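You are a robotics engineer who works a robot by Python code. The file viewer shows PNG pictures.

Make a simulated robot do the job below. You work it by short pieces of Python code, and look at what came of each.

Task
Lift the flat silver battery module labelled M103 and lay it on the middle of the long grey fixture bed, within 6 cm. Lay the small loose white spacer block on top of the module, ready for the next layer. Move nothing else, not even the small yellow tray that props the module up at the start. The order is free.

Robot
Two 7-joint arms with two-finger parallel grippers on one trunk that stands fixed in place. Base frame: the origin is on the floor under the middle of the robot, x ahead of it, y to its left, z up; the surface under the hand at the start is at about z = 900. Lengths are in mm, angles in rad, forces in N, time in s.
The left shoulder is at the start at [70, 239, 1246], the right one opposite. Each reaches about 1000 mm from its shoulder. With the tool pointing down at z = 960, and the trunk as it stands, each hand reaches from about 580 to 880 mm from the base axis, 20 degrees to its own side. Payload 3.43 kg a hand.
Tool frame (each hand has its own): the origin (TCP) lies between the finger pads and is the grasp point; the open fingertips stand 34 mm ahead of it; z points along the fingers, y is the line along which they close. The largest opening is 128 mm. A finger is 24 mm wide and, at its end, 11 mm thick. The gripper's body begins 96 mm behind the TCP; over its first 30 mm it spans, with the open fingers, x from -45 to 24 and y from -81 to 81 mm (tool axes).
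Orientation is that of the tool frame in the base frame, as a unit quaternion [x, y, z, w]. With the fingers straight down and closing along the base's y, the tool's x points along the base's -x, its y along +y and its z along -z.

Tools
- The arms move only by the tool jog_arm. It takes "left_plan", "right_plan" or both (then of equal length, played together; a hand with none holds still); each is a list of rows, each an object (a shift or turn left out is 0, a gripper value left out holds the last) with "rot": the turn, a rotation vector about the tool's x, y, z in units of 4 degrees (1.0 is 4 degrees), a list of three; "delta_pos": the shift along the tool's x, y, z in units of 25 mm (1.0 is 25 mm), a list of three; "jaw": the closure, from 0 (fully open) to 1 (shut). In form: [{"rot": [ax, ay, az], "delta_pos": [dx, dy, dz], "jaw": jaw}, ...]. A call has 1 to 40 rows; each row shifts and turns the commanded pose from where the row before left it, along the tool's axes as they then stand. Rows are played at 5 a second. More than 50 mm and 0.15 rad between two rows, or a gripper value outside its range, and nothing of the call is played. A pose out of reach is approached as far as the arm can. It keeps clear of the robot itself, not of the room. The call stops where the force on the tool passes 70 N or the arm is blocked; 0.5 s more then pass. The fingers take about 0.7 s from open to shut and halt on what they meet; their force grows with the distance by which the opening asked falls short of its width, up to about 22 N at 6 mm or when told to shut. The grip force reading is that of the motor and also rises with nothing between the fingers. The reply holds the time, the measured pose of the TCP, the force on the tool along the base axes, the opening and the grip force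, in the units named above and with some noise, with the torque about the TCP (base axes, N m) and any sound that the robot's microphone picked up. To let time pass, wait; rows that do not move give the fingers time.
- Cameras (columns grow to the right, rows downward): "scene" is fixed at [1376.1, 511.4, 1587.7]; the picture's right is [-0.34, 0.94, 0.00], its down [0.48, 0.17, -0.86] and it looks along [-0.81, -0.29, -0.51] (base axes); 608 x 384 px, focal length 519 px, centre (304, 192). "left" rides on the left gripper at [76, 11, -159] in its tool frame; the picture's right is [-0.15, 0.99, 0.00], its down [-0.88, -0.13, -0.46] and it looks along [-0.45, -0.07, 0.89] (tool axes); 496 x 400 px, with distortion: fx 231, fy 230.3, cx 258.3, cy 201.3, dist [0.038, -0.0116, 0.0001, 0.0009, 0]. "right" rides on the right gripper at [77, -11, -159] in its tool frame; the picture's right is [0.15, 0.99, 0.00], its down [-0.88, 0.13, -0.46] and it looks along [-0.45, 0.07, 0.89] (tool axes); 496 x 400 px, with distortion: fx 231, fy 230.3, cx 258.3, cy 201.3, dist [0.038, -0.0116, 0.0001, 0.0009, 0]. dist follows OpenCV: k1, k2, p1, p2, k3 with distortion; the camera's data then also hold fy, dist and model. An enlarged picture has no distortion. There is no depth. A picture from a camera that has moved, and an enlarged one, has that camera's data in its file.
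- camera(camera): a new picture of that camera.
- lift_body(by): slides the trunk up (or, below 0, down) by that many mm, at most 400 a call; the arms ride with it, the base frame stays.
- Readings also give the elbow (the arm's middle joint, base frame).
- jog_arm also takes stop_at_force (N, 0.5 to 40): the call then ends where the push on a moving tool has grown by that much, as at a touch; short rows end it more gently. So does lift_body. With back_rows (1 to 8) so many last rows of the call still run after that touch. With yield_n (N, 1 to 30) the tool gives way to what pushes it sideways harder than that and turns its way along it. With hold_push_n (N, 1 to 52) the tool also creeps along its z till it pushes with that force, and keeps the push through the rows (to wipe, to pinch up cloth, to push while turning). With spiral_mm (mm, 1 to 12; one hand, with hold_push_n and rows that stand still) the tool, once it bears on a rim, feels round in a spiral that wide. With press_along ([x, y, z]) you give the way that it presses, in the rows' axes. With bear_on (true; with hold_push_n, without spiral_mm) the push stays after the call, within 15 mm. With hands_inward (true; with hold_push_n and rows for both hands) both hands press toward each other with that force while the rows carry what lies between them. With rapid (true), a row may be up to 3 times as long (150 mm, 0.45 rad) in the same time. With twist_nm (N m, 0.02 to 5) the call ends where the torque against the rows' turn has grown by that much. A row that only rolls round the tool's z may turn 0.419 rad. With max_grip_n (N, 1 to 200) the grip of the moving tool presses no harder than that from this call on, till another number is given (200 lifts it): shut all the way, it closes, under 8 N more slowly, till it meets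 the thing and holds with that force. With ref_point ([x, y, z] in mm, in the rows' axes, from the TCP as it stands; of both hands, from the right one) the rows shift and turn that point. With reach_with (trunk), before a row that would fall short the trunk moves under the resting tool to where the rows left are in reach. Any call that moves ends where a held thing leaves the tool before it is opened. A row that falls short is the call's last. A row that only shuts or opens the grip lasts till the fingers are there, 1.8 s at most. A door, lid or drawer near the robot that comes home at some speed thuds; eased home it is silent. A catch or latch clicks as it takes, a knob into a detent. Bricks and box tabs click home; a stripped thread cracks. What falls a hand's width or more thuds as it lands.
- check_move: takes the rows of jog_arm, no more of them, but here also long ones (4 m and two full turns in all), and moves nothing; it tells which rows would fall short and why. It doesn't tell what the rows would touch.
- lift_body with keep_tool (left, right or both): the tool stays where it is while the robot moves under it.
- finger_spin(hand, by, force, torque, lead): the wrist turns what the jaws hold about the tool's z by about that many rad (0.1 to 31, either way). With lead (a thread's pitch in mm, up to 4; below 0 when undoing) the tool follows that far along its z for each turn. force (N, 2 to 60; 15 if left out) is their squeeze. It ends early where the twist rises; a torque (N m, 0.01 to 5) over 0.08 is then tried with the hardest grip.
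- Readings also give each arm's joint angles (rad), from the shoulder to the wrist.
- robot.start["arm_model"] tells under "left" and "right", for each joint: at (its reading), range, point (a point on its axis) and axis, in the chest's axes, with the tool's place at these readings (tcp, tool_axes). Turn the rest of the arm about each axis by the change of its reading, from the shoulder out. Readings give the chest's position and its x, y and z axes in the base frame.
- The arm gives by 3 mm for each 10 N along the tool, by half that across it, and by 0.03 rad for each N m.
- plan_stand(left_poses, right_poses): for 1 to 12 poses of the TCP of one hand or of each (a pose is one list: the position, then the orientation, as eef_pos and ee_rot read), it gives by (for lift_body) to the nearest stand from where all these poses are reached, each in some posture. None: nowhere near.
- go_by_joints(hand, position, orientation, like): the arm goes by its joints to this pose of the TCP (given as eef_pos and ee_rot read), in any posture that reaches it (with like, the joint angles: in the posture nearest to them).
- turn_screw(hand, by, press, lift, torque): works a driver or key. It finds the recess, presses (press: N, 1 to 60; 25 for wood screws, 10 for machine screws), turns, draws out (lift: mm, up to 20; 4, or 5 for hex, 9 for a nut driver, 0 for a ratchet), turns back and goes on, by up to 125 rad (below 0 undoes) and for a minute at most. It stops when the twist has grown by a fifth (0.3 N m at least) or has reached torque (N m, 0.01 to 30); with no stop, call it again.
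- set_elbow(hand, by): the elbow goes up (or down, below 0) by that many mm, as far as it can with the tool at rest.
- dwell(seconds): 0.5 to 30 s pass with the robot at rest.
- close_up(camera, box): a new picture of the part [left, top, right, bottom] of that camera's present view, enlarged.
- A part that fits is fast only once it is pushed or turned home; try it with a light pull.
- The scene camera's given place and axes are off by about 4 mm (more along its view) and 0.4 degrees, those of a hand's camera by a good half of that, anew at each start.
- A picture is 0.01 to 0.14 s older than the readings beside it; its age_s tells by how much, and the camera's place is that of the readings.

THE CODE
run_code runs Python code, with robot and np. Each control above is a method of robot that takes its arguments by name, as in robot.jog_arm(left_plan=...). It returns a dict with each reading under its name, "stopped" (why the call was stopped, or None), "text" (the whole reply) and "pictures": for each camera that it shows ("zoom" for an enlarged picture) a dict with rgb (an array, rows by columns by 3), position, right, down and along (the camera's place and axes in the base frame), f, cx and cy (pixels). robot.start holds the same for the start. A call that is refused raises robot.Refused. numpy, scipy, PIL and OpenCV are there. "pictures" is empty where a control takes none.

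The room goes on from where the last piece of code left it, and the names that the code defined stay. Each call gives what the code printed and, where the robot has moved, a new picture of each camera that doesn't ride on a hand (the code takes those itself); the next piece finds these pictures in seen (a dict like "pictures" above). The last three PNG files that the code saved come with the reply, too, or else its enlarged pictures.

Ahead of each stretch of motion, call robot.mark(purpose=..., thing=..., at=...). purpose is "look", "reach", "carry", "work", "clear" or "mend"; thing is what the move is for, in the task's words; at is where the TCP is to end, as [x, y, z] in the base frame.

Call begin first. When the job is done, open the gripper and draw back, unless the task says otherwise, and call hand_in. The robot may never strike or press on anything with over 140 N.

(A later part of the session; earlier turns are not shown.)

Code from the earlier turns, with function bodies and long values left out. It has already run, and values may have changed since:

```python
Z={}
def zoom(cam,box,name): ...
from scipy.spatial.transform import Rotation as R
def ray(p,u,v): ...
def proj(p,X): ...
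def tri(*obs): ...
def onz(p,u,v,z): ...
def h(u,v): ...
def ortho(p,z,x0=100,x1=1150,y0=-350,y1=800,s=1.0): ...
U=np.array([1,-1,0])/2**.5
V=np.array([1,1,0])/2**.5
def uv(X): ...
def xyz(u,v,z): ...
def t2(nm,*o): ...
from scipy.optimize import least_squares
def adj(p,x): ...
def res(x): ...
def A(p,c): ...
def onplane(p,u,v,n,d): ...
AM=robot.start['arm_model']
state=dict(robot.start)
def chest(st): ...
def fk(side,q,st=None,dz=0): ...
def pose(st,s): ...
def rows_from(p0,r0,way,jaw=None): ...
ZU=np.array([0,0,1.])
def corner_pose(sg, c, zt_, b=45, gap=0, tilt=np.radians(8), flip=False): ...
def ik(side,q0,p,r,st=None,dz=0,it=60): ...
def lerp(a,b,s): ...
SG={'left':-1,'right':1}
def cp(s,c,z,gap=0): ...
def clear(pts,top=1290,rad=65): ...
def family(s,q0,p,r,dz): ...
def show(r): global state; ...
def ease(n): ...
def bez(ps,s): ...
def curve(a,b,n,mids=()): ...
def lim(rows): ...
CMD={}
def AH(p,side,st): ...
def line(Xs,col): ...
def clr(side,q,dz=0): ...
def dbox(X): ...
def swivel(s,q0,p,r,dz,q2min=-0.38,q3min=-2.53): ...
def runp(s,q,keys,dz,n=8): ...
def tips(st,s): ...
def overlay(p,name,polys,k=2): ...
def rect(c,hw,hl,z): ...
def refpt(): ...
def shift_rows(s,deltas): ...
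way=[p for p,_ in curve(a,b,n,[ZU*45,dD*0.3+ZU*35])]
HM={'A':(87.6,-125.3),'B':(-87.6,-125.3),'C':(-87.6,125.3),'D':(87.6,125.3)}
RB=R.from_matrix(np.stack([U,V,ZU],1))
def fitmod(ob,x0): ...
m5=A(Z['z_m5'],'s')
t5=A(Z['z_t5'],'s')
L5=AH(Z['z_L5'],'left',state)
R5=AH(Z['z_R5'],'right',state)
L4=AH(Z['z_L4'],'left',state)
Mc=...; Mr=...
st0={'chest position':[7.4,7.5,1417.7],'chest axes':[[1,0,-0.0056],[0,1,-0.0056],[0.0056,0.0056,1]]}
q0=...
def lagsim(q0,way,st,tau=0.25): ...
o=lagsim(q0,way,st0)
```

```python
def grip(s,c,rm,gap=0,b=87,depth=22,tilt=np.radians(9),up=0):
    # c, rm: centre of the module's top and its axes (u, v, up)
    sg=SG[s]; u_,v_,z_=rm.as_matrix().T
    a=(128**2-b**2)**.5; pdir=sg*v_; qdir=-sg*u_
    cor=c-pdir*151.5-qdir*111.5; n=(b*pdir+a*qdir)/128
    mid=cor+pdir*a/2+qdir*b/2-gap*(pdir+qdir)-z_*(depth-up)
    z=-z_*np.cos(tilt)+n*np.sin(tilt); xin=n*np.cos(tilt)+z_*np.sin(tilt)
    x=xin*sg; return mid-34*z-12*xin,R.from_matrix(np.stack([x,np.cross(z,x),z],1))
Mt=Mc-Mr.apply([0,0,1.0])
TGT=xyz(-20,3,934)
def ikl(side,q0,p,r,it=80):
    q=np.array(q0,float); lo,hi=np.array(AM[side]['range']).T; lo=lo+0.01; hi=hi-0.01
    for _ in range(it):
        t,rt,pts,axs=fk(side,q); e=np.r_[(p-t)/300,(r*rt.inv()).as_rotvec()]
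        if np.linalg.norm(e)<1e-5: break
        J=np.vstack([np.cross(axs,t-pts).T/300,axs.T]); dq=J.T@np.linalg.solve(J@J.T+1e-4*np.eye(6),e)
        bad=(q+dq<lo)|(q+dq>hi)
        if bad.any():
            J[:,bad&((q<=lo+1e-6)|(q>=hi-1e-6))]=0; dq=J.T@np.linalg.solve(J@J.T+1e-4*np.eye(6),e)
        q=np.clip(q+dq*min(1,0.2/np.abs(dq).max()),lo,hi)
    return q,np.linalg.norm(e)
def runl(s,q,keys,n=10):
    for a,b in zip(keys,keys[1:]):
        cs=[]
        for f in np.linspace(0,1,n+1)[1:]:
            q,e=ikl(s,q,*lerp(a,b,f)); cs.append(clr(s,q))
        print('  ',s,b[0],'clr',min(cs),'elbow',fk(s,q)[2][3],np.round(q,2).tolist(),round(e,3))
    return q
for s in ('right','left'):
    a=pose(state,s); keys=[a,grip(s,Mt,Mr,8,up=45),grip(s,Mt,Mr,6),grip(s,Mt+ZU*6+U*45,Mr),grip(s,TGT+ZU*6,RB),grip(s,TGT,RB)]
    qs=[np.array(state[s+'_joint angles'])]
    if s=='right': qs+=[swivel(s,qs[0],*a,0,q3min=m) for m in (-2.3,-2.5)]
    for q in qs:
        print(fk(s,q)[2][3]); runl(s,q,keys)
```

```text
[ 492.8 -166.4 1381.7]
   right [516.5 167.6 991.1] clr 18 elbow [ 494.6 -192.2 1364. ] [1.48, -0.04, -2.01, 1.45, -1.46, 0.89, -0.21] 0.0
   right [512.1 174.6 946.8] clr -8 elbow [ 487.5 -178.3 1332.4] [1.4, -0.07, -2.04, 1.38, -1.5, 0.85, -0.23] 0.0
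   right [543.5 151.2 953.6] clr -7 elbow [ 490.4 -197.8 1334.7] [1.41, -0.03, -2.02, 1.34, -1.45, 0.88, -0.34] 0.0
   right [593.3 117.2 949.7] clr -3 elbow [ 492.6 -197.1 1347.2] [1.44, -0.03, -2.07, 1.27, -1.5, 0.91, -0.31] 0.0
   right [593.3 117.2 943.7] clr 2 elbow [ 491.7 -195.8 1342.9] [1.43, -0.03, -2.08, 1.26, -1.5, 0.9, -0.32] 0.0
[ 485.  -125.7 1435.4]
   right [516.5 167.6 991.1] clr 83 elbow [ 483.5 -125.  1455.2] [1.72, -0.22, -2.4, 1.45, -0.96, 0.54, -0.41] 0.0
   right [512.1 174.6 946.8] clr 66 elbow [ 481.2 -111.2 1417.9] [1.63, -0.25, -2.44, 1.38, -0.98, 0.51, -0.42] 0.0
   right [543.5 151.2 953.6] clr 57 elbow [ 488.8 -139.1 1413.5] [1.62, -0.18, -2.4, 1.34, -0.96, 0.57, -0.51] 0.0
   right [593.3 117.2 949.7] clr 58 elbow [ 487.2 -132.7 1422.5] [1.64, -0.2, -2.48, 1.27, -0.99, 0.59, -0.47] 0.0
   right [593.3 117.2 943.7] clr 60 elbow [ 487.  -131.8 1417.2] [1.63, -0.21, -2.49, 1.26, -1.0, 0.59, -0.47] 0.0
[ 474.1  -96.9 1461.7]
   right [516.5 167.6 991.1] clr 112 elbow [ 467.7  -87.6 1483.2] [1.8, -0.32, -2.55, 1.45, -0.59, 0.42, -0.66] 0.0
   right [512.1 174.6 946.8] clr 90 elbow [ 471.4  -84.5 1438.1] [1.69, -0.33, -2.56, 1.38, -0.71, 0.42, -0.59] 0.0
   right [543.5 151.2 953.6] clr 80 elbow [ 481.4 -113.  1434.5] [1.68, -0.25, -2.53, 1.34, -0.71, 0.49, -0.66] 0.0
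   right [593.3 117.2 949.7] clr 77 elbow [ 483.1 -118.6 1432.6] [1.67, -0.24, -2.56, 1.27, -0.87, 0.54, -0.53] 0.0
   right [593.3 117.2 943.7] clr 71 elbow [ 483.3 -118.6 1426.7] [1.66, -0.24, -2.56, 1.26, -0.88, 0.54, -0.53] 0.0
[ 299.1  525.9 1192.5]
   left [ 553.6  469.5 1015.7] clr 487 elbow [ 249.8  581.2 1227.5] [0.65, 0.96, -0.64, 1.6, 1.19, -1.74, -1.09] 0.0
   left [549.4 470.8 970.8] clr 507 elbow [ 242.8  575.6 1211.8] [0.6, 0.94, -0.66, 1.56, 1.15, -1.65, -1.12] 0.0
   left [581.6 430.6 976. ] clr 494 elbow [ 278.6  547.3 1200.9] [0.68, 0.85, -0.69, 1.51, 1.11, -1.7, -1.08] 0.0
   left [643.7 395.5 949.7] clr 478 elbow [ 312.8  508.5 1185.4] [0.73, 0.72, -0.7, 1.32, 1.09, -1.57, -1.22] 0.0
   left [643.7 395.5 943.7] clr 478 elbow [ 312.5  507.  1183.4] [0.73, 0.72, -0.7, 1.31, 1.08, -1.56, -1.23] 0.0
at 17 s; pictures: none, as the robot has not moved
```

```python
robot.mark(purpose='mend',thing='battery module M103',at=grip('right',Mt,Mr)[0].round().tolist())
show(robot.set_elbow(hand='right',by=58))
plans={}
for s in ('left','right'):
    a=pose(state,s); b=grip(s,Mt,Mr,8,up=40); CMD[s]=b
    plans[s+'_plan']=rows_from(*a,curve(a,b,8,[b[0]*[1,1,0]+ZU*1028]),jaw=0); print(lim(plans[s+'_plan']))
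c=robot.check_move(**plans); print(c['text'])
if 'every row is in reach' in c['text']:
    show(robot.jog_arm(**plans)); print(CMD['left'][0],CMD['right'][0],'clearance',clr('right',state['right_joint angles']))
    zoom('scene',[250,160,490,330],'z_g6')
    zoom('right',[110,40,410,280],'z_R6')
    zoom('left',[110,40,410,280],'z_L6')
    def rect2(c,rm,hw,hl,z): return [c+rm.apply([a*hw,b*hl,z]) for a,b in ((1,1),(1,-1),(-1,-1),(-1,1),(1,1))]
    polys=[(t,(0,255,0)) for s in ('left','right') for t in tips(state,s)]+[(rect2(Mt,Mr,108.6,146.7,0),(255,255,0))]
    overlay(A(Z['z_g6'],'s'),'ov1',polys); overlay(AH(Z['z_L6'],'left',state),'ov2',polys[:2]+polys[4:]); overlay(AH(Z['z_R6'],'right',state),'ov3',polys[2:])
```

```text
t: 18.5
left_eef_pos: [610.9, 362.5, 1023.2]
left_ee_rot: [0.559, 0.828, -0.028, 0.043]
left_contact_force: [-0.1, -0.6, 0.6]
left_moment: [-0.02, 0.0, 0.04]
left_finger_gap: 128.0
left_grip_force: 0.0
left_joint angles: [0.712, 0.775, -0.641, 1.665, 1.063, -1.744, -0.642]
left_elbow: [296.4, 524.4, 1194.6]
right_eef_pos: [623.2, 142.3, 1023.7]
right_ee_rot: [0.516, 0.855, 0.027, -0.045]
right_contact_force: [0.4, 0.7, 0.1]
right_moment: [0.0, -0.04, 0.0]
right_finger_gap: 128.1
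right_grip_force: 0.2
right_joint angles: [1.613, -0.148, -2.15, 1.141, -1.171, 0.993, -0.906]
right_elbow: [492.6, -148.2, 1416.9]
trunk travel left (down, up): [-899.0, 41.0]
chest position: [6.4, 1.6, 1417.1]
chest axes: [[1.0, -0.0001, -0.0046], [0.0001, 1.0, -0.0018], [0.0046, 0.0018, 1.0]]
(np.float64(23.1), np.float64(0.057))
(np.float64(23.4), np.float64(0.08))
every row is in reach
t: 20.6
left_eef_pos: [553.3, 467.9, 1010.6]
left_ee_rot: [0.673, 0.737, -0.051, -0.008]
left_contact_force: [0.6, -0.2, -0.2]
left_moment: [0.01, -0.01, 0.03]
left_finger_gap: 128.0
left_grip_force: 0.0
left_joint angles: [0.653, 0.974, -0.639, 1.632, 1.199, -1.742, -1.07]
left_elbow: [245.7, 583.2, 1220.5]
right_eef_pos: [516.2, 168.8, 988.4]
right_ee_rot: [0.673, 0.727, 0.055, -0.123]
right_contact_force: [0.2, -1.9, -0.5]
right_moment: [-0.04, -0.01, -0.01]
right_finger_gap: 128.1
right_grip_force: 0.0
right_joint angles: [1.623, -0.112, -2.208, 1.48, -1.267, 0.696, -0.236]
right_elbow: [494.6, -164.2, 1415.2]
left joints allow a turn about the tool's z of: [1.92, -4.189]
right joints allow a turn about the tool's z of: [3.665, -2.793]
trunk travel left (down, up): [-898.0, 42.0]
chest position: [6.7, 3.2, 1411.2]
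chest axes: [[1.0, 0.0, -0.004], [0.0, 1.0, -0.0022], [0.004, 0.0022, 1.0]]
[ 553.2  469.9 1010.7] [516.  168.  986.2] clearance 60
z_g6 {'position': array([1376.1,  511.4, 1587.7]), 'right': array([-0.3,  0.9,  0. ]), 'down': array([ 0.5,  0.2, -0.9]), 'along': array([-0.8, -0.3, -0.5]), 'f': 1172.9, 'cx': 154.9, 'cy': 72.3, 'age_s': 0.04, 'rgb': (384, 608, 3)}
z_R6 {'position': array([ 516.9,  201.3, 1160.5]), 'right': array([ 1. ,  0.2, -0. ]), 'down': array([ 0.2, -1. ,  0.2]), 'along': array([ 0. , -0.2, -1. ]), 'f': 382.7, 'cx': 245.6, 'cy': 264.0, 'age_s': 0.045, 'rgb': (394, 496, 3)}
z_L6 {'position': array([ 571. ,  553.3, 1164.4]), 'right': array([ 1. , -0.1, -0.1]), 'down': array([-0. , -0.9,  0.5]), 'along': array([-0.1, -0.5, -0.9]), 'f': 382.7, 'cx': 245.6, 'cy': 264.0, 'age_s': 0.047, 'rgb': (394, 496, 3)}
at 21 s; pictures: scene, ov1.png, ov2.png, ov3.png
```

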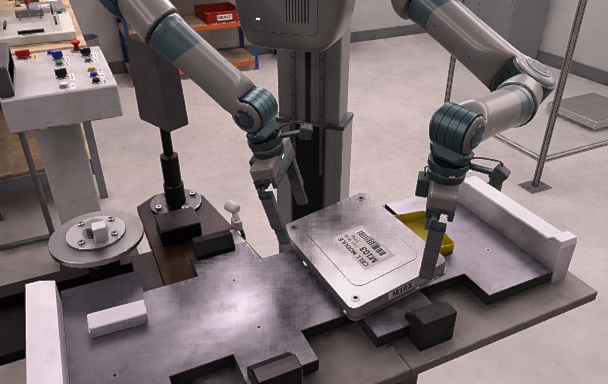

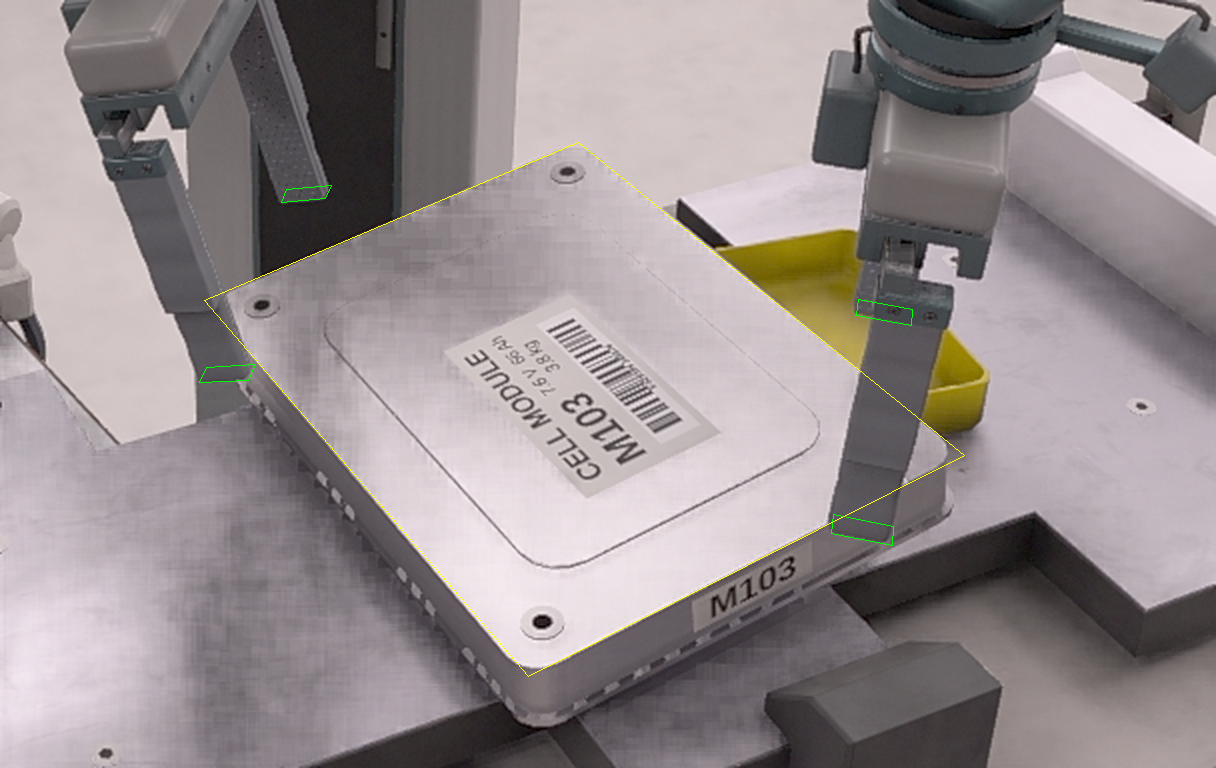

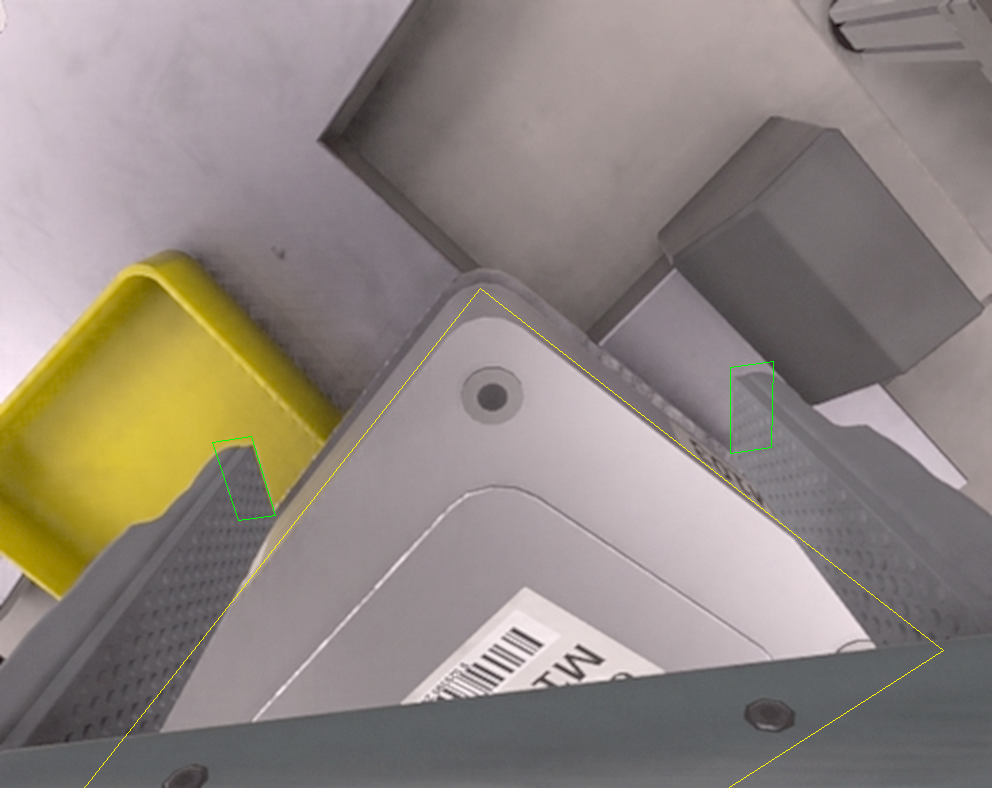

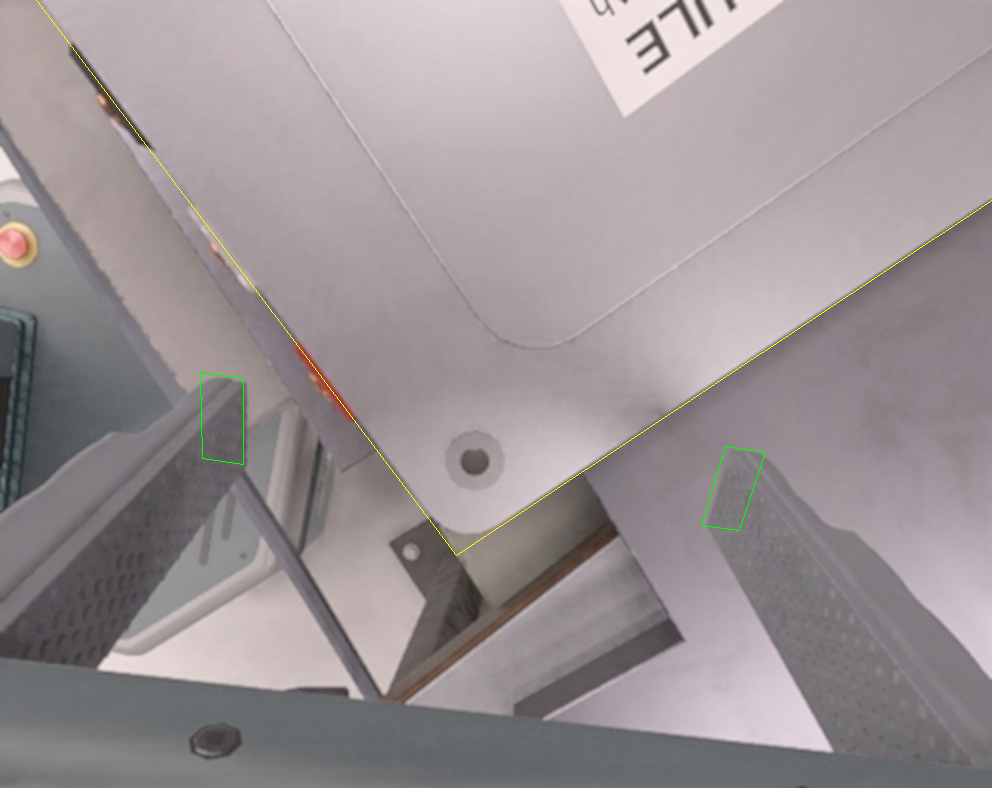

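```python
s='right'; runl(s,np.array(state[s+'_joint angles']),[CMD[s],grip(s,Mt,Mr,4),grip(s,Mt+ZU*6+U*45,Mr),grip(s,TGT+ZU*6,RB),grip(s,TGT,RB)])
plans={}
for s in ('left','right'):
    a=CMD[s]; err=pose(state,s)[0]-a[0]; g=grip(s,Mt,Mr,4); b=(g[0]-err*0.7,g[1]); m=(grip(s,Mt,Mr,7,up=15)[0]-err*0.7); CMD[s]=b
    plans[s+'_plan']=rows_from(*a,curve(a,b,5,[m]),jaw=0)
show(robot.jog_arm(**plans)); print([grip(s,Mt,Mr,4)[0] for s in ('left','right')],'clearance',clr('right',state['right_joint angles']))
def intips(c,rm):
    for s in ('left','right'):
        print(s,[rm.inv().apply(t[0 if s=='left' else 1]-c) for t in tips(state,s)],'lowest z',min(t[:,2].min() for t in tips(state,s)).round(1))
intips(Mt,Mr)
if max(np.linalg.norm(state[s+'_contact_force']) for s in ('left','right'))<5:
    dl=[np.zeros(3)]*8
    show(robot.jog_arm(left_plan=shift_rows('left',dl),right_plan=shift_rows('right',dl),hold_push_n=50,hands_inward=True,ref_point=refpt()))
    intips(Mt,Mr)
zoom('scene',[250,160,490,330],'z_g7')
zoom('right',[130,90,390,290],'z_R7')
zoom('left',[140,90,400,270],'z_L7');
```

```text
right [512.  177.4 947.1] clr 23 elbow [ 490.6 -148.  1376.4] [1.54, -0.15, -2.23, 1.39, -1.28, 0.68, -0.27] 0.0
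   right [543.5 151.2 953.6] clr 22 elbow [ 495.3 -174.  1375.1] [1.53, -0.09, -2.21, 1.35, -1.24, 0.73, -0.38] 0.0
   right [593.3 117.2 949.7] clr 26 elbow [ 495.6 -171.  1386.3] [1.56, -0.1, -2.27, 1.29, -1.28, 0.75, -0.34] 0.0
   right [593.3 117.2 943.7] clr 30 elbow [ 495.1 -169.9 1381.5] [1.55, -0.1, -2.28, 1.28, -1.29, 0.75, -0.34] 0.0
t: 22.1
left_eef_pos: [550.3, 470.3, 970.1]
left_ee_rot: [0.673, 0.737, -0.051, -0.008]
left_contact_force: [0.1, 0.0, 0.7]
left_moment: [0.0, 0.03, 0.04]
left_finger_gap: 128.0
left_grip_force: 0.1
left_joint angles: [0.602, 0.953, -0.658, 1.581, 1.159, -1.663, -1.103]
left_elbow: [238.8, 576.5, 1209.9]
right_eef_pos: [512.0, 177.4, 946.1]
right_ee_rot: [0.673, 0.728, 0.054, -0.123]
right_contact_force: [0.0, 0.0, 0.4]
right_moment: [0.0, -0.01, 0.04]
right_finger_gap: 128.1
right_grip_force: 0.1
right_joint angles: [1.508, -0.129, -2.189, 1.4, -1.36, 0.719, -0.229]
right_elbow: [485.2, -156.2, 1366.8]
left joints allow a turn about the tool's z of: [1.92, -4.363]
right joints allow a turn about the tool's z of: [3.491, -2.793]
trunk travel left (down, up): [-892.0, 48.0]
chest position: [5.5, 2.6, 1413.4]
chest axes: [[1.0, 0.0, -0.004], [0.0, 1.0, -0.0024], [0.004, 0.0024, 1.0]]
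[array([549.6, 468. , 970.6]), array([512. , 177.4, 947.1])] clearance 15
left [array([-29.3, 157.6, -22.5]), array([-116.5,   63.9,  -22.7])] lowest z 929.1
right [array([115.8, -61.6, -23. ]), array([  28.7, -155.5,  -23.1])] lowest z 903.8
t: 24.0
left_eef_pos: [548.4, 459.0, 971.4]
left_ee_rot: [0.673, 0.738, -0.028, -0.032]
left_contact_force: [8.7, 44.2, -0.2]
left_mean force: [5.07, 24.7, 0.33]
left_moment: [1.41, 0.2, -0.46]
left_finger_gap: 128.1
left_grip_force: 0.3
left_joint angles: [0.614, 0.935, -0.686, 1.62, 1.1, -1.7, -1.045]
left_elbow: [243.7, 572.4, 1211.3]
right_eef_pos: [512.2, 185.3, 946.5]
right_ee_rot: [0.664, 0.74, 0.025, -0.102]
right_contact_force: [-15.7, -52.5, 6.7]
right_mean force: [-9.05, -31.44, 4.28]
right_moment: [-1.34, -0.01, 1.09]
right_finger_gap: 128.3
right_grip_force: 0.0
right_joint angles: [1.496, -0.18, -2.175, 1.321, -1.318, 0.819, -0.29]
right_elbow: [484.7, -136.6, 1365.6]
left joints allow a turn about the tool's z of: [1.92, -4.189]
right joints allow a turn about the tool's z of: [3.665, -2.618]
trunk travel left (down, up): [-892.0, 48.0]
chest position: [3.0, 1.8, 1412.3]
chest axes: [[1.0, 0.0, -0.0026], [0.0, 1.0, -0.0013], [0.0026, 0.0013, 1.0]]
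left [array([-25. , 149.7, -21.3]), array([-111.8,   55.6,  -21.7])] lowest z 931.1
right [array([110.6, -56.6, -25.3]), array([  25.8, -152.9,  -23.6])] lowest z 903.6
z_g7 {'position': array([1376.1,  511.4, 1587.7]), 'right': array([-0.3,  0.9,  0. ]), 'down': array([ 0.5,  0.2, -0.9]), 'along': array([-0.8, -0.3, -0.5]), 'f': 1172.9, 'cx': 154.9, 'cy': 72.3, 'age_s': 0.023, 'rgb': (384, 608, 3)}
z_R7 {'position': array([ 513.1,  231.2, 1117.1]), 'right': array([ 1. ,  0.3, -0.1]), 'down': array([ 0.3, -0.9,  0.3]), 'along': array([ 0. , -0.3, -1. ]), 'f': 445.5, 'cx': 245.1, 'cy': 218.5, 'age_s': 0.028, 'rgb': (394, 496, 3)}
z_L7 {'position': array([ 566.3,  536.5, 1129.9]), 'right': array([ 1. , -0.1, -0.1]), 'down': array([-0. , -0.9,  0.5]), 'along': array([-0.1, -0.5, -0.9]), 'f': 445.7, 'cx': 226.4, 'cy': 237.6, 'age_s': 0.03, 'rgb': (394, 496, 3)}
at 24 s; pictures: scene, z_g7.png, z_R7.png, z_L7.png
```

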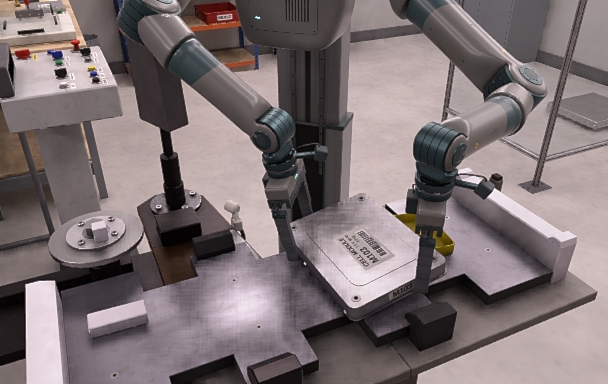

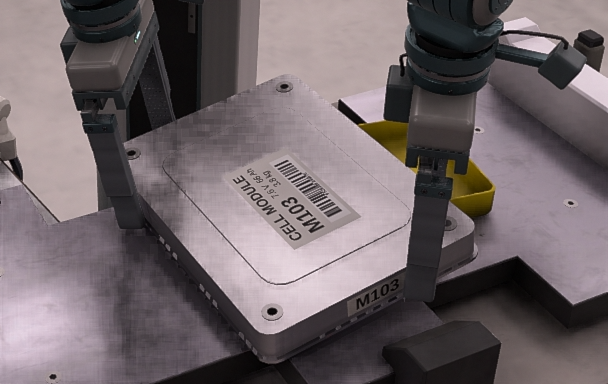

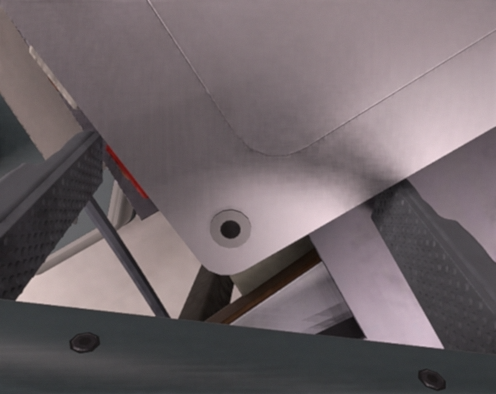

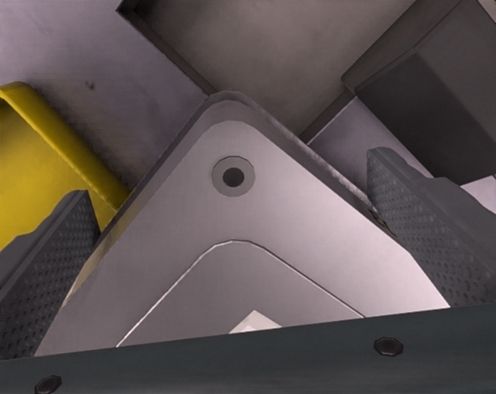

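```python
robot.mark(purpose='carry',thing='battery module M103',at=grip('right',TGT,RB)[0].round().tolist())
show(robot.set_elbow(hand='right',by=50)); print('clearance',clr('right',state['right_joint angles']))
G1={s:pose(state,s) for s in ('left','right')}
dl=[ZU*d for d in (2,3,4,4,3,1,0,0)]
r=robot.jog_arm(left_plan=shift_rows('left',dl),right_plan=shift_rows('right',dl),hold_push_n=50,hands_inward=True,ref_point=refpt()); show(r)
zoom('scene',[250,160,490,330],'z_g8')
zoom('right',[130,90,390,290],'z_R8')
zoom('left',[140,90,400,270],'z_L8');
def hole(p,guess,rad=14):
    g=p['rgb'].astype(float).mean(2); x,y=[int(round(c)) for c in guess]; w=g[y-rad:y+rad+1,x-rad:x+rad+1]
    m=w<(w.min()+0.4*(np.median(w)-w.min())); ys,xs=np.nonzero(m); return np.array([xs.mean()+x-rad,ys.mean()+y-rad])
for k in ('7','8'): print(k,hole(Z['z_R'+k],(230,229),18),hole(Z['z_L'+k],(233,177),18))
```

```text
t: 25.2
left_eef_pos: [548.3, 459.0, 971.4]
left_ee_rot: [0.673, 0.739, -0.027, -0.032]
left_contact_force: [7.3, 45.5, 1.2]
left_moment: [1.45, 0.15, -0.53]
left_finger_gap: 128.1
left_grip_force: 0.1
left_joint angles: [0.621, 0.941, -0.684, 1.637, 1.103, -1.716, -1.035]
left_elbow: [245.0, 572.4, 1203.9]
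right_eef_pos: [512.5, 185.5, 946.2]
right_ee_rot: [0.664, 0.74, 0.025, -0.104]
right_contact_force: [-12.2, -52.0, 5.0]
right_moment: [-1.31, 0.14, 1.09]
right_finger_gap: 128.3
right_grip_force: 0.4
right_joint angles: [1.644, -0.291, -2.407, 1.332, -0.965, 0.625, -0.431]
right_elbow: [472.7, -93.4, 1410.9]
trunk travel left (down, up): [-892.0, 48.0]
chest position: [3.6, 2.1, 1405.6]
chest axes: [[1.0, 0.0, -0.0031], [0.0, 1.0, -0.0018], [0.0031, 0.0018, 1.0]]
clearance 65
t: 27.1
left_eef_pos: [548.2, 458.6, 980.7]
left_ee_rot: [0.671, 0.74, -0.024, -0.037]
left_contact_force: [9.1, 48.9, -14.0]
left_mean force: [9.21, 48.4, -13.82]
left_moment: [1.82, -0.02, -0.42]
left_finger_gap: 128.1
left_grip_force: 0.5
left_joint angles: [0.628, 0.953, -0.681, 1.676, 1.107, -1.737, -1.007]
left_elbow: [246.7, 578.6, 1205.7]
right_eef_pos: [513.2, 188.4, 952.4]
right_ee_rot: [0.663, 0.742, 0.02, -0.096]
right_contact_force: [-9.8, -49.2, -23.5]
right_mean force: [-9.47, -48.78, -23.6]
right_moment: [-1.81, -0.17, 1.17]
right_finger_gap: 128.3
right_grip_force: 0.1
right_joint angles: [1.672, -0.304, -2.41, 1.354, -0.967, 0.63, -0.407]
right_elbow: [473.2, -90.0, 1424.4]
left joints allow a turn about the tool's z of: [1.92, -4.189]
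right joints allow a turn about the tool's z of: [3.665, -2.793]
trunk travel left (down, up): [-887.0, 53.0]
chest position: [10.9, 5.2, 1405.8]
chest axes: [[1.0, 0.0, -0.0071], [0.0, 1.0, -0.0045], [0.0071, 0.0045, 1.0]]
z_g8 {'position': array([1376.1,  511.4, 1587.7]), 'right': array([-0.3,  0.9,  0. ]), 'down': array([ 0.5,  0.2, -0.9]), 'along': array([-0.8, -0.3, -0.5]), 'f': 1172.9, 'cx': 154.9, 'cy': 72.3, 'age_s': 0.022, 'rgb': (384, 608, 3)}
z_R8 {'position': array([ 513.3,  237.9, 1123.3]), 'right': array([ 1. ,  0.3, -0.1]), 'down': array([ 0.3, -0.9,  0.3]), 'along': array([ 0. , -0.3, -1. ]), 'f': 445.5, 'cx': 245.1, 'cy': 218.5, 'age_s': 0.027, 'rgb': (394, 496, 3)}
z_L8 {'position': array([ 564.8,  535.2, 1140.5]), 'right': array([ 1. , -0. , -0.1]), 'down': array([-0. , -0.9,  0.4]), 'along': array([-0.1, -0.4, -0.9]), 'f': 445.7, 'cx': 226.4, 'cy': 237.6, 'age_s': 0.029, 'rgb': (394, 496, 3)}
7 [229.9 229.1] [233.  176.9]
8 [229.2 230.2] [233.1 176.8]
at 27 s; pictures: scene, z_g8.png, z_R8.png, z_L8.png
```

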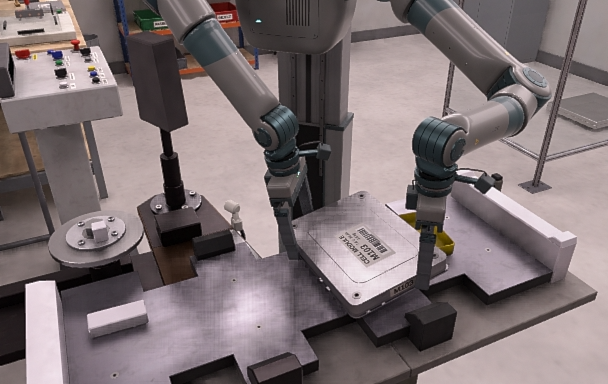

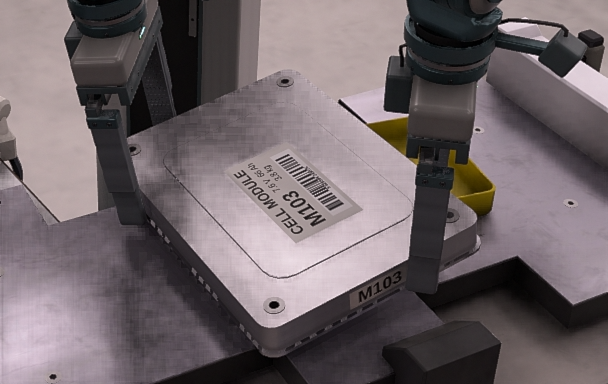

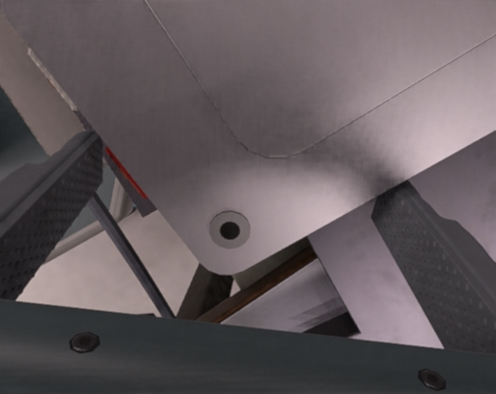

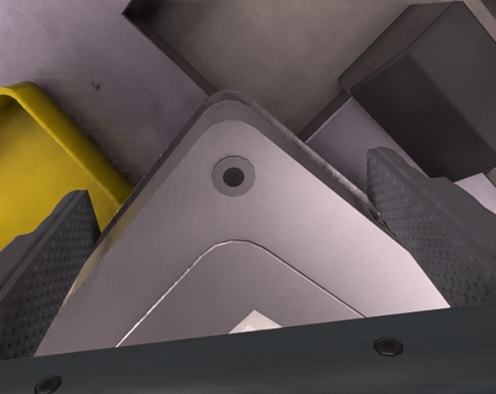

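```python
d=U*45+V*6+ZU*2
dl=list(np.diff(np.r_[0,ease(11)])[:,None]*d)
r=robot.jog_arm(left_plan=shift_rows('left',dl),right_plan=shift_rows('right',dl),hold_push_n=50,hands_inward=True,ref_point=refpt()); show(r)
print('clearance',clr('right',state['right_joint angles']))
zoom('scene',[230,160,470,330],'z_g9')
zoom('right',[130,90,390,290],'z_R9')
zoom('left',[140,90,400,270],'z_L9');
for k in ('8','9'): print(k,hole(Z['z_R'+k],(230,229),18),hole(Z['z_L'+k],(233,177),18))
```

```text
t: 29.9
left_eef_pos: [584.8, 431.9, 982.6]
left_ee_rot: [0.671, 0.741, -0.023, -0.035]
left_contact_force: [10.0, 47.7, -13.8]
left_moment: [1.75, -0.04, -0.34]
left_finger_gap: 128.1
left_grip_force: 0.1
left_joint angles: [0.712, 0.859, -0.719, 1.59, 1.07, -1.772, -1.004]
left_elbow: [279.5, 551.6, 1202.3]
right_eef_pos: [550.3, 159.7, 952.7]
right_ee_rot: [0.662, 0.743, 0.019, -0.097]
right_contact_force: [-8.9, -49.0, -23.4]
right_moment: [-1.78, -0.18, 1.27]
right_finger_gap: 128.3
right_grip_force: 0.6
right_joint angles: [1.646, -0.229, -2.384, 1.302, -0.967, 0.688, -0.51]
right_elbow: [483.1, -119.6, 1411.3]
left joints allow a turn about the tool's z of: [1.92, -4.189]
right joints allow a turn about the tool's z of: [3.665, -2.618]
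trunk travel left (down, up): [-887.0, 53.0]
chest position: [10.3, 6.1, 1406.3]
chest axes: [[1.0, 0.0, -0.0074], [0.0, 1.0, -0.004], [0.0074, 0.004, 1.0]]
clearance 61
z_g9 {'position': array([1376.1,  511.4, 1587.7]), 'right': array([-0.3,  0.9,  0. ]), 'down': array([ 0.5,  0.2, -0.9]), 'along': array([-0.8, -0.3, -0.5]), 'f': 1172.9, 'cx': 200.1, 'cy': 72.3, 'age_s': 0.052, 'rgb': (384, 608, 3)}
z_R9 {'position': array([ 549.6,  208. , 1123.1]), 'right': array([ 1. ,  0.3, -0.1]), 'down': array([ 0.3, -0.9,  0.3]), 'along': array([ 0. , -0.3, -1. ]), 'f': 445.5, 'cx': 245.1, 'cy': 218.5, 'age_s': 0.024, 'rgb': (394, 496, 3)}
z_L9 {'position': array([ 600.6,  507.9, 1142.3]), 'right': array([ 1. , -0. , -0.1]), 'down': array([-0. , -0.9,  0.4]), 'along': array([-0.1, -0.4, -0.9]), 'f': 445.7, 'cx': 226.4, 'cy': 237.6, 'age_s': 0.026, 'rgb': (394, 496, 3)}
8 [229.2 230.2] [233.1 176.8]
9 [229.2 230.2] [233.2 176.9]
at 30 s; pictures: scene, z_g9.png, z_R9.png, z_L9.png
```

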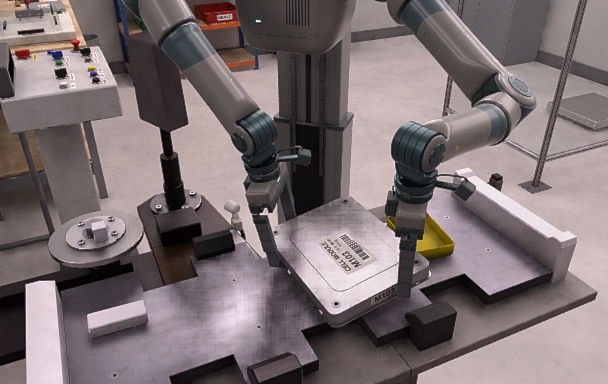

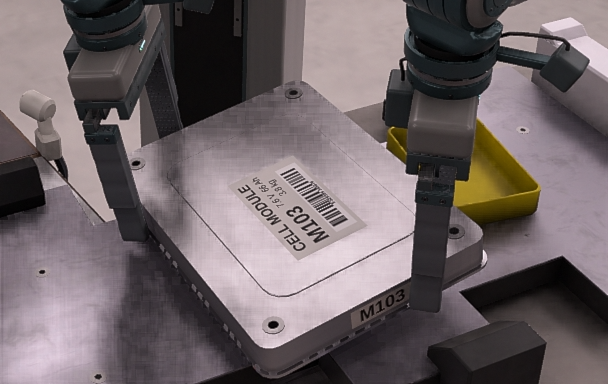

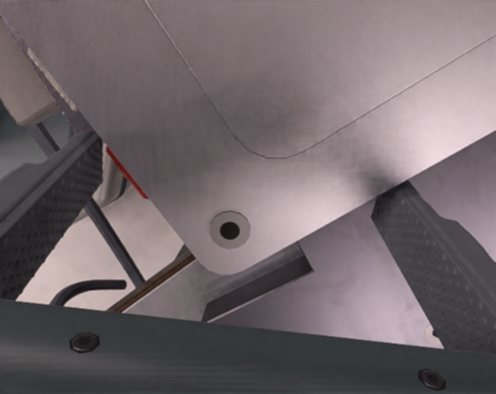

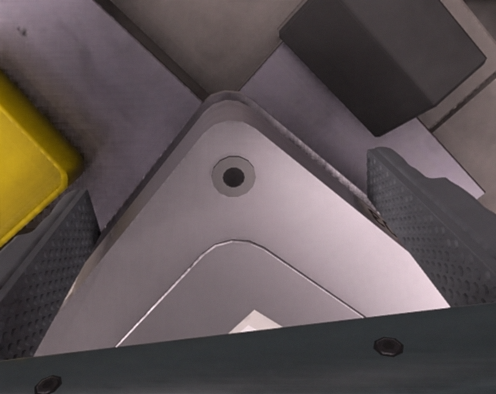

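```python
g9=A(Z['z_g9'],'s')
Mc2,Mr2=fitmod([('A',g9,137.5,163),('B',g9,293.5,93),('C',g9,455,231),('D',g9,273,324.5),('A',AH(Z['z_R9'],'right',state),229.2,230.2),('C',AH(Z['z_L9'],'left',state),233.2,176.9)],[-85,-5,960,0,0.15,0])
Mt2=Mc2-Mr2.apply([0,0,1.])
Mid=(pose(state,'left')[0]+pose(state,'right')[0])/2
dR=RB*Mr2.inv(); Mid1=TGT+ZU*8+dR.apply(Mid-Mt2); print(Mid,Mid1,np.degrees(dR.as_rotvec()))
n=17; fs=ease(n); fr=np.r_[0,0,ease(n-2)]
plans={}
for s in ('left','right'):
    way=[(Mid+(Mid1-Mid)*np.array([f,f,g]),R.from_rotvec(dR.as_rotvec()*g)*CMD[s][1]) for f,g in zip(fs,fr)]
    plans[s+'_plan']=rows_from(Mid,CMD[s][1],way,jaw=0); print(lim(plans[s+'_plan']))
c=robot.check_move(**plans); print(c['text'])
if 'every row is in reach' in c['text']:
    r=robot.jog_arm(**plans,hold_push_n=50,hands_inward=True,ref_point=refpt()); show(r)
    for s in ('left','right'): CMD[s]=(None,dR*CMD[s][1])
    print('clearance',clr('right',state['right_joint angles']))
    zoom('scene',[190,180,430,350],'z_g10')
    zoom('right',[130,90,390,290],'z_R10')
    zoom('left',[140,90,400,270],'z_L10');
    for k in ('9','10'): print(k,hole(Z['z_R'+k],(230,229),18),hole(Z['z_L'+k],(233,177),18))
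```

```text
centre uvz [-86.1  -4.6 958.6] rot deg (u,v,z) [0.4 8.5 3.1] res [-1.3 -0.2 -0.2  0.1 -0.4  0.4  1.8 -0.2 -0.5 -0.3  0.5  0.3]
[567.5 295.8 967.7] [618.6 255.4 952.3] [-6.3 -5.7 -3.1]
(np.float64(5.9), np.float64(0.016))
(np.float64(5.9), np.float64(0.016))
every row is in reach
t: 33.6
left_eef_pos: [641.9, 390.9, 955.7]
left_ee_rot: [0.691, 0.721, -0.028, 0.033]
left_contact_force: [13.2, 47.7, -17.4]
left_moment: [1.84, -0.02, -0.14]
left_finger_gap: 128.6
left_grip_force: 0.1
left_joint angles: [0.744, 0.745, -0.721, 1.438, 1.042, -1.628, -1.121]
left_elbow: [308.5, 514.1, 1179.6]
right_eef_pos: [594.7, 118.1, 951.4]
right_ee_rot: [0.683, 0.729, 0.015, -0.025]
right_contact_force: [-11.9, -49.3, -19.2]
right_moment: [-1.84, 0.02, 1.12]
right_finger_gap: 128.3
right_grip_force: 0.3
right_joint angles: [1.679, -0.239, -2.47, 1.267, -1.012, 0.707, -0.438]
right_elbow: [483.6, -117.4, 1427.0]
left joints allow a turn about the tool's z of: [1.92, -4.538]
right joints allow a turn about the tool's z of: [3.491, -2.618]
trunk travel left (down, up): [-887.0, 53.0]
chest position: [11.6, 4.6, 1405.8]
chest axes: [[1.0, 0.0, -0.008], [0.0, 1.0, -0.0033], [0.008, 0.0033, 1.0]]
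clearance 70
z_g10 {'position': array([1376.1,  511.4, 1587.7]), 'right': array([-0.3,  0.9,  0. ]), 'down': array([ 0.5,  0.2, -0.9]), 'along': array([-0.8, -0.3, -0.5]), 'f': 1172.9, 'cx': 290.4, 'cy': 27.1, 'age_s': 0.037, 'rgb': (384, 608, 3)}
z_R10 {'position': array([ 581.9,  186.5, 1114.4]), 'right': array([ 1. ,  0.2, -0. ]), 'down': array([ 0.2, -0.9,  0.4]), 'along': array([ 0.1, -0.4, -0.9]), 'f': 445.5, 'cx': 245.1, 'cy': 218.5, 'age_s': 0.042, 'rgb': (394, 496, 3)}
z_L10 {'position': array([ 648.8,  481.7, 1108.8]), 'right': array([ 1. , -0.1,  0. ]), 'down': array([-0.1, -0.8,  0.5]), 'along': array([-0. , -0.5, -0.8]), 'f': 445.7, 'cx': 226.4, 'cy': 237.6, 'age_s': 0.044, 'rgb': (394, 496, 3)}
9 [229.2 230.2] [233.2 176.9]
10 [229.2 230.2] [233.2 176.7]
at 34 s; pictures: scene, z_g10.png, z_R10.png, z_L10.png
```

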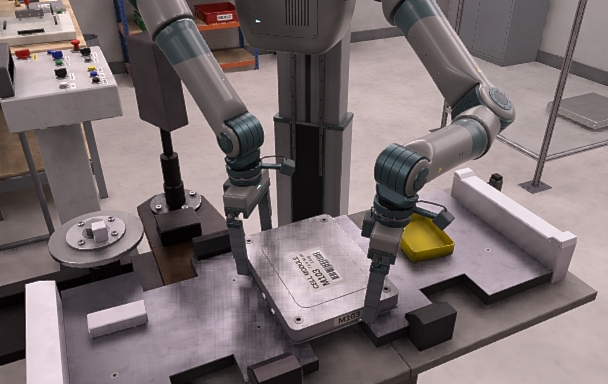

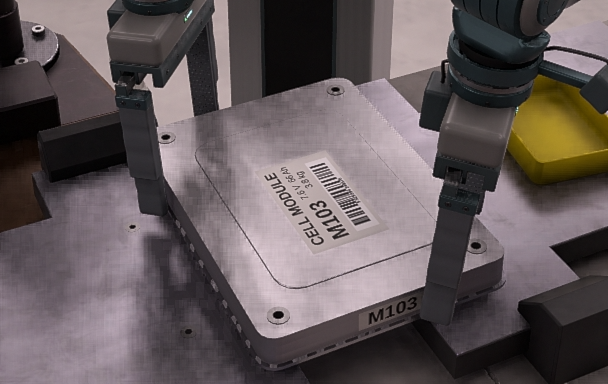

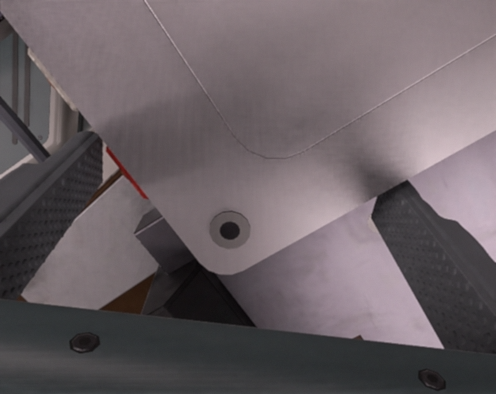

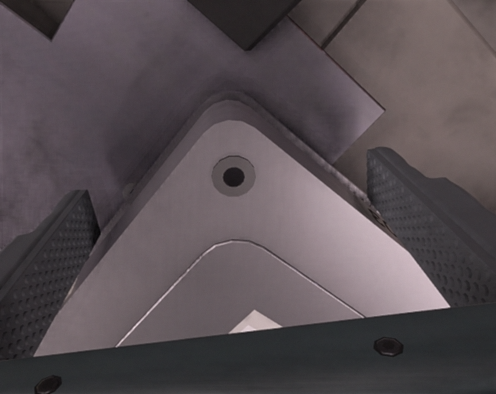

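```python
g10=A(Z['z_g10'],'s')
Mc3,Mr3=fitmod([('A',g10,166,137),('B',g10,335,90),('C',g10,476,246),('D',g10,277.5,315),('A',AH(Z['z_R10'],'right',state),229.2,230.2),('C',AH(Z['z_L10'],'left',state),233.2,176.7)],[-20,3,945,0,0,0])
hgt=Mc3[2]-935; print('height',hgt)
dl=list(np.diff(np.r_[0,ease(7)])[:,None]*(-ZU*(hgt+8)))+[np.zeros(3)]*2
r=robot.jog_arm(left_plan=shift_rows('left',dl),right_plan=shift_rows('right',dl),hold_push_n=50,hands_inward=True,ref_point=refpt()); show(r)
intips(TGT,RB)
zoom('scene',[190,180,430,350],'z_g11');
```

```text
centre uvz [-19.    3.1 943.5] rot deg (u,v,z) [0.2 0.7 0.1] res [ 0.   1.   0.3  0.4  0.3  0.2  2.2  0.3 -1.   1.1  0.7  0.4]
height 8.454053975775992
t: 35.6
left_eef_pos: [642.6, 390.7, 945.0]
left_ee_rot: [0.692, 0.721, -0.027, 0.036]
left_contact_force: [11.4, 49.0, -3.2]
left_mean force: [11.78, 49.2, -3.14]
left_moment: [1.74, -0.1, -0.14]
left_finger_gap: 128.6
left_grip_force: 0.3
left_joint angles: [0.731, 0.737, -0.723, 1.408, 1.033, -1.597, -1.138]
left_elbow: [308.3, 509.3, 1179.1]
right_eef_pos: [594.2, 118.8, 942.3]
right_ee_rot: [0.684, 0.729, 0.018, -0.024]
right_contact_force: [-12.6, -49.8, -1.8]
right_mean force: [-12.79, -49.53, -2.71]
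right_moment: [-1.7, -0.08, 1.13]
right_finger_gap: 128.3
right_grip_force: 0.6
right_joint angles: [1.655, -0.243, -2.477, 1.243, -1.021, 0.702, -0.445]
right_elbow: [480.9, -115.3, 1415.3]
left joints allow a turn about the tool's z of: [1.92, -4.712]
right joints allow a turn about the tool's z of: [3.491, -2.618]
trunk travel left (down, up): [-887.0, 53.0]
chest position: [7.4, 3.6, 1405.9]
chest axes: [[1.0, 0.0, -0.0052], [0.0, 1.0, -0.0025], [0.0052, 0.0025, 1.0]]
left [array([-23.1, 149.5, -21.1]), array([-110.2,   54.8,  -22.5])] lowest z 909.2
right [array([111.8, -57.2, -25.3]), array([  27.1, -153.5,  -24.5])] lowest z 907.2
z_g11 {'position': array([1376.1,  511.4, 1587.7]), 'right': array([-0.3,  0.9,  0. ]), 'down': array([ 0.5,  0.2, -0.9]), 'along': array([-0.8, -0.3, -0.5]), 'f': 1172.9, 'cx': 290.4, 'cy': 27.1, 'age_s': 0.047, 'rgb': (384, 608, 3)}
at 36 s; pictures: scene, z_g11.png
```

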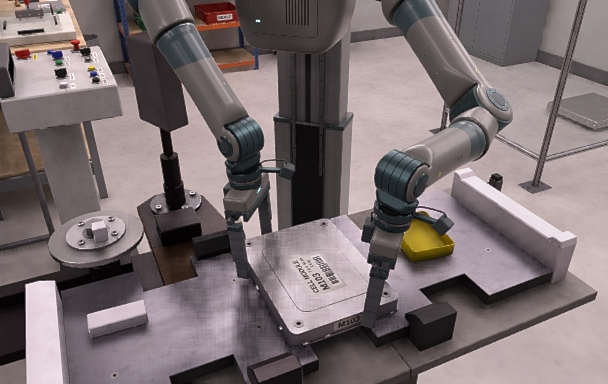

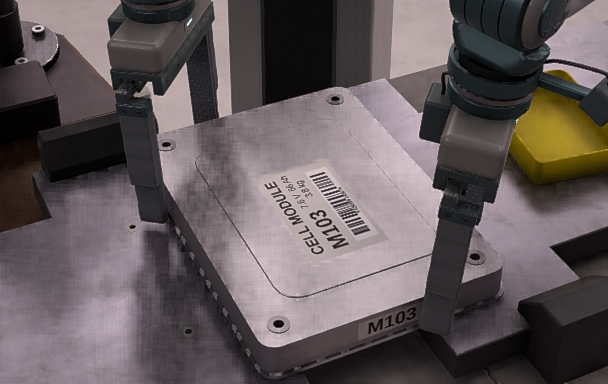

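```python
pl,pr=pose(state,'left')[0],pose(state,'right')[0]; out=pl-pr; out[2]=0; out/=np.linalg.norm(out)
robot.mark(purpose='clear',thing='battery module M103',at=(pr-out*12+ZU*60).round().tolist())
steps=[(4,0),(6,0),(6,1),(4,4),(1,12),(0,18),(0,16),(0,9)]
plans={s+'_plan':shift_rows(s,[out*o*sg+ZU*z for o,z in steps]) for s,sg in (('left',1),('right',-1))}
show(robot.jog_arm(**plans)); intips(TGT,RB)
zoom('scene',[190,180,430,350],'z_g12');
```

```text
t: 38.0
left_eef_pos: [643.8, 389.6, 1006.2]
left_ee_rot: [0.693, 0.715, -0.057, 0.063]
left_contact_force: [0.1, -1.0, -0.2]
left_moment: [-0.02, 0.0, 0.02]
left_finger_gap: 128.1
left_grip_force: 0.0
left_joint angles: [0.784, 0.771, -0.668, 1.452, 1.148, -1.681, -1.143]
left_elbow: [316.4, 523.7, 1197.7]
right_eef_pos: [595.0, 119.4, 1006.9]
right_ee_rot: [0.694, 0.716, 0.052, -0.049]
right_contact_force: [-0.3, -0.5, 0.7]
right_moment: [0.05, -0.01, 0.02]
right_finger_gap: 127.9
right_grip_force: 0.1
right_joint angles: [1.679, -0.08, -2.231, 1.386, -1.257, 0.805, -0.29]
right_elbow: [493.5, -178.5, 1434.6]
left joints allow a turn about the tool's z of: [1.92, -4.363]
right joints allow a turn about the tool's z of: [3.491, -2.618]
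trunk travel left (down, up): [-887.0, 53.0]
chest position: [6.4, 2.2, 1407.7]
chest axes: [[1.0, 0.0, -0.0043], [0.0, 1.0, -0.0018], [0.0043, 0.0018, 1.0]]
left [array([-19.5, 146.9,  41.1]), array([-107.2,   53.5,   40.4])] lowest z 970.2
right [array([112. , -55.3,  41.4]), array([  24.4, -148.4,   40.5])] lowest z 971.1
z_g12 {'position': array([1376.1,  511.4, 1587.7]), 'right': array([-0.3,  0.9,  0. ]), 'down': array([ 0.5,  0.2, -0.9]), 'along': array([-0.8, -0.3, -0.5]), 'f': 1172.9, 'cx': 290.4, 'cy': 27.1, 'age_s': 0.042, 'rgb': (384, 608, 3)}
at 38 s; pictures: scene, z_g12.png
```

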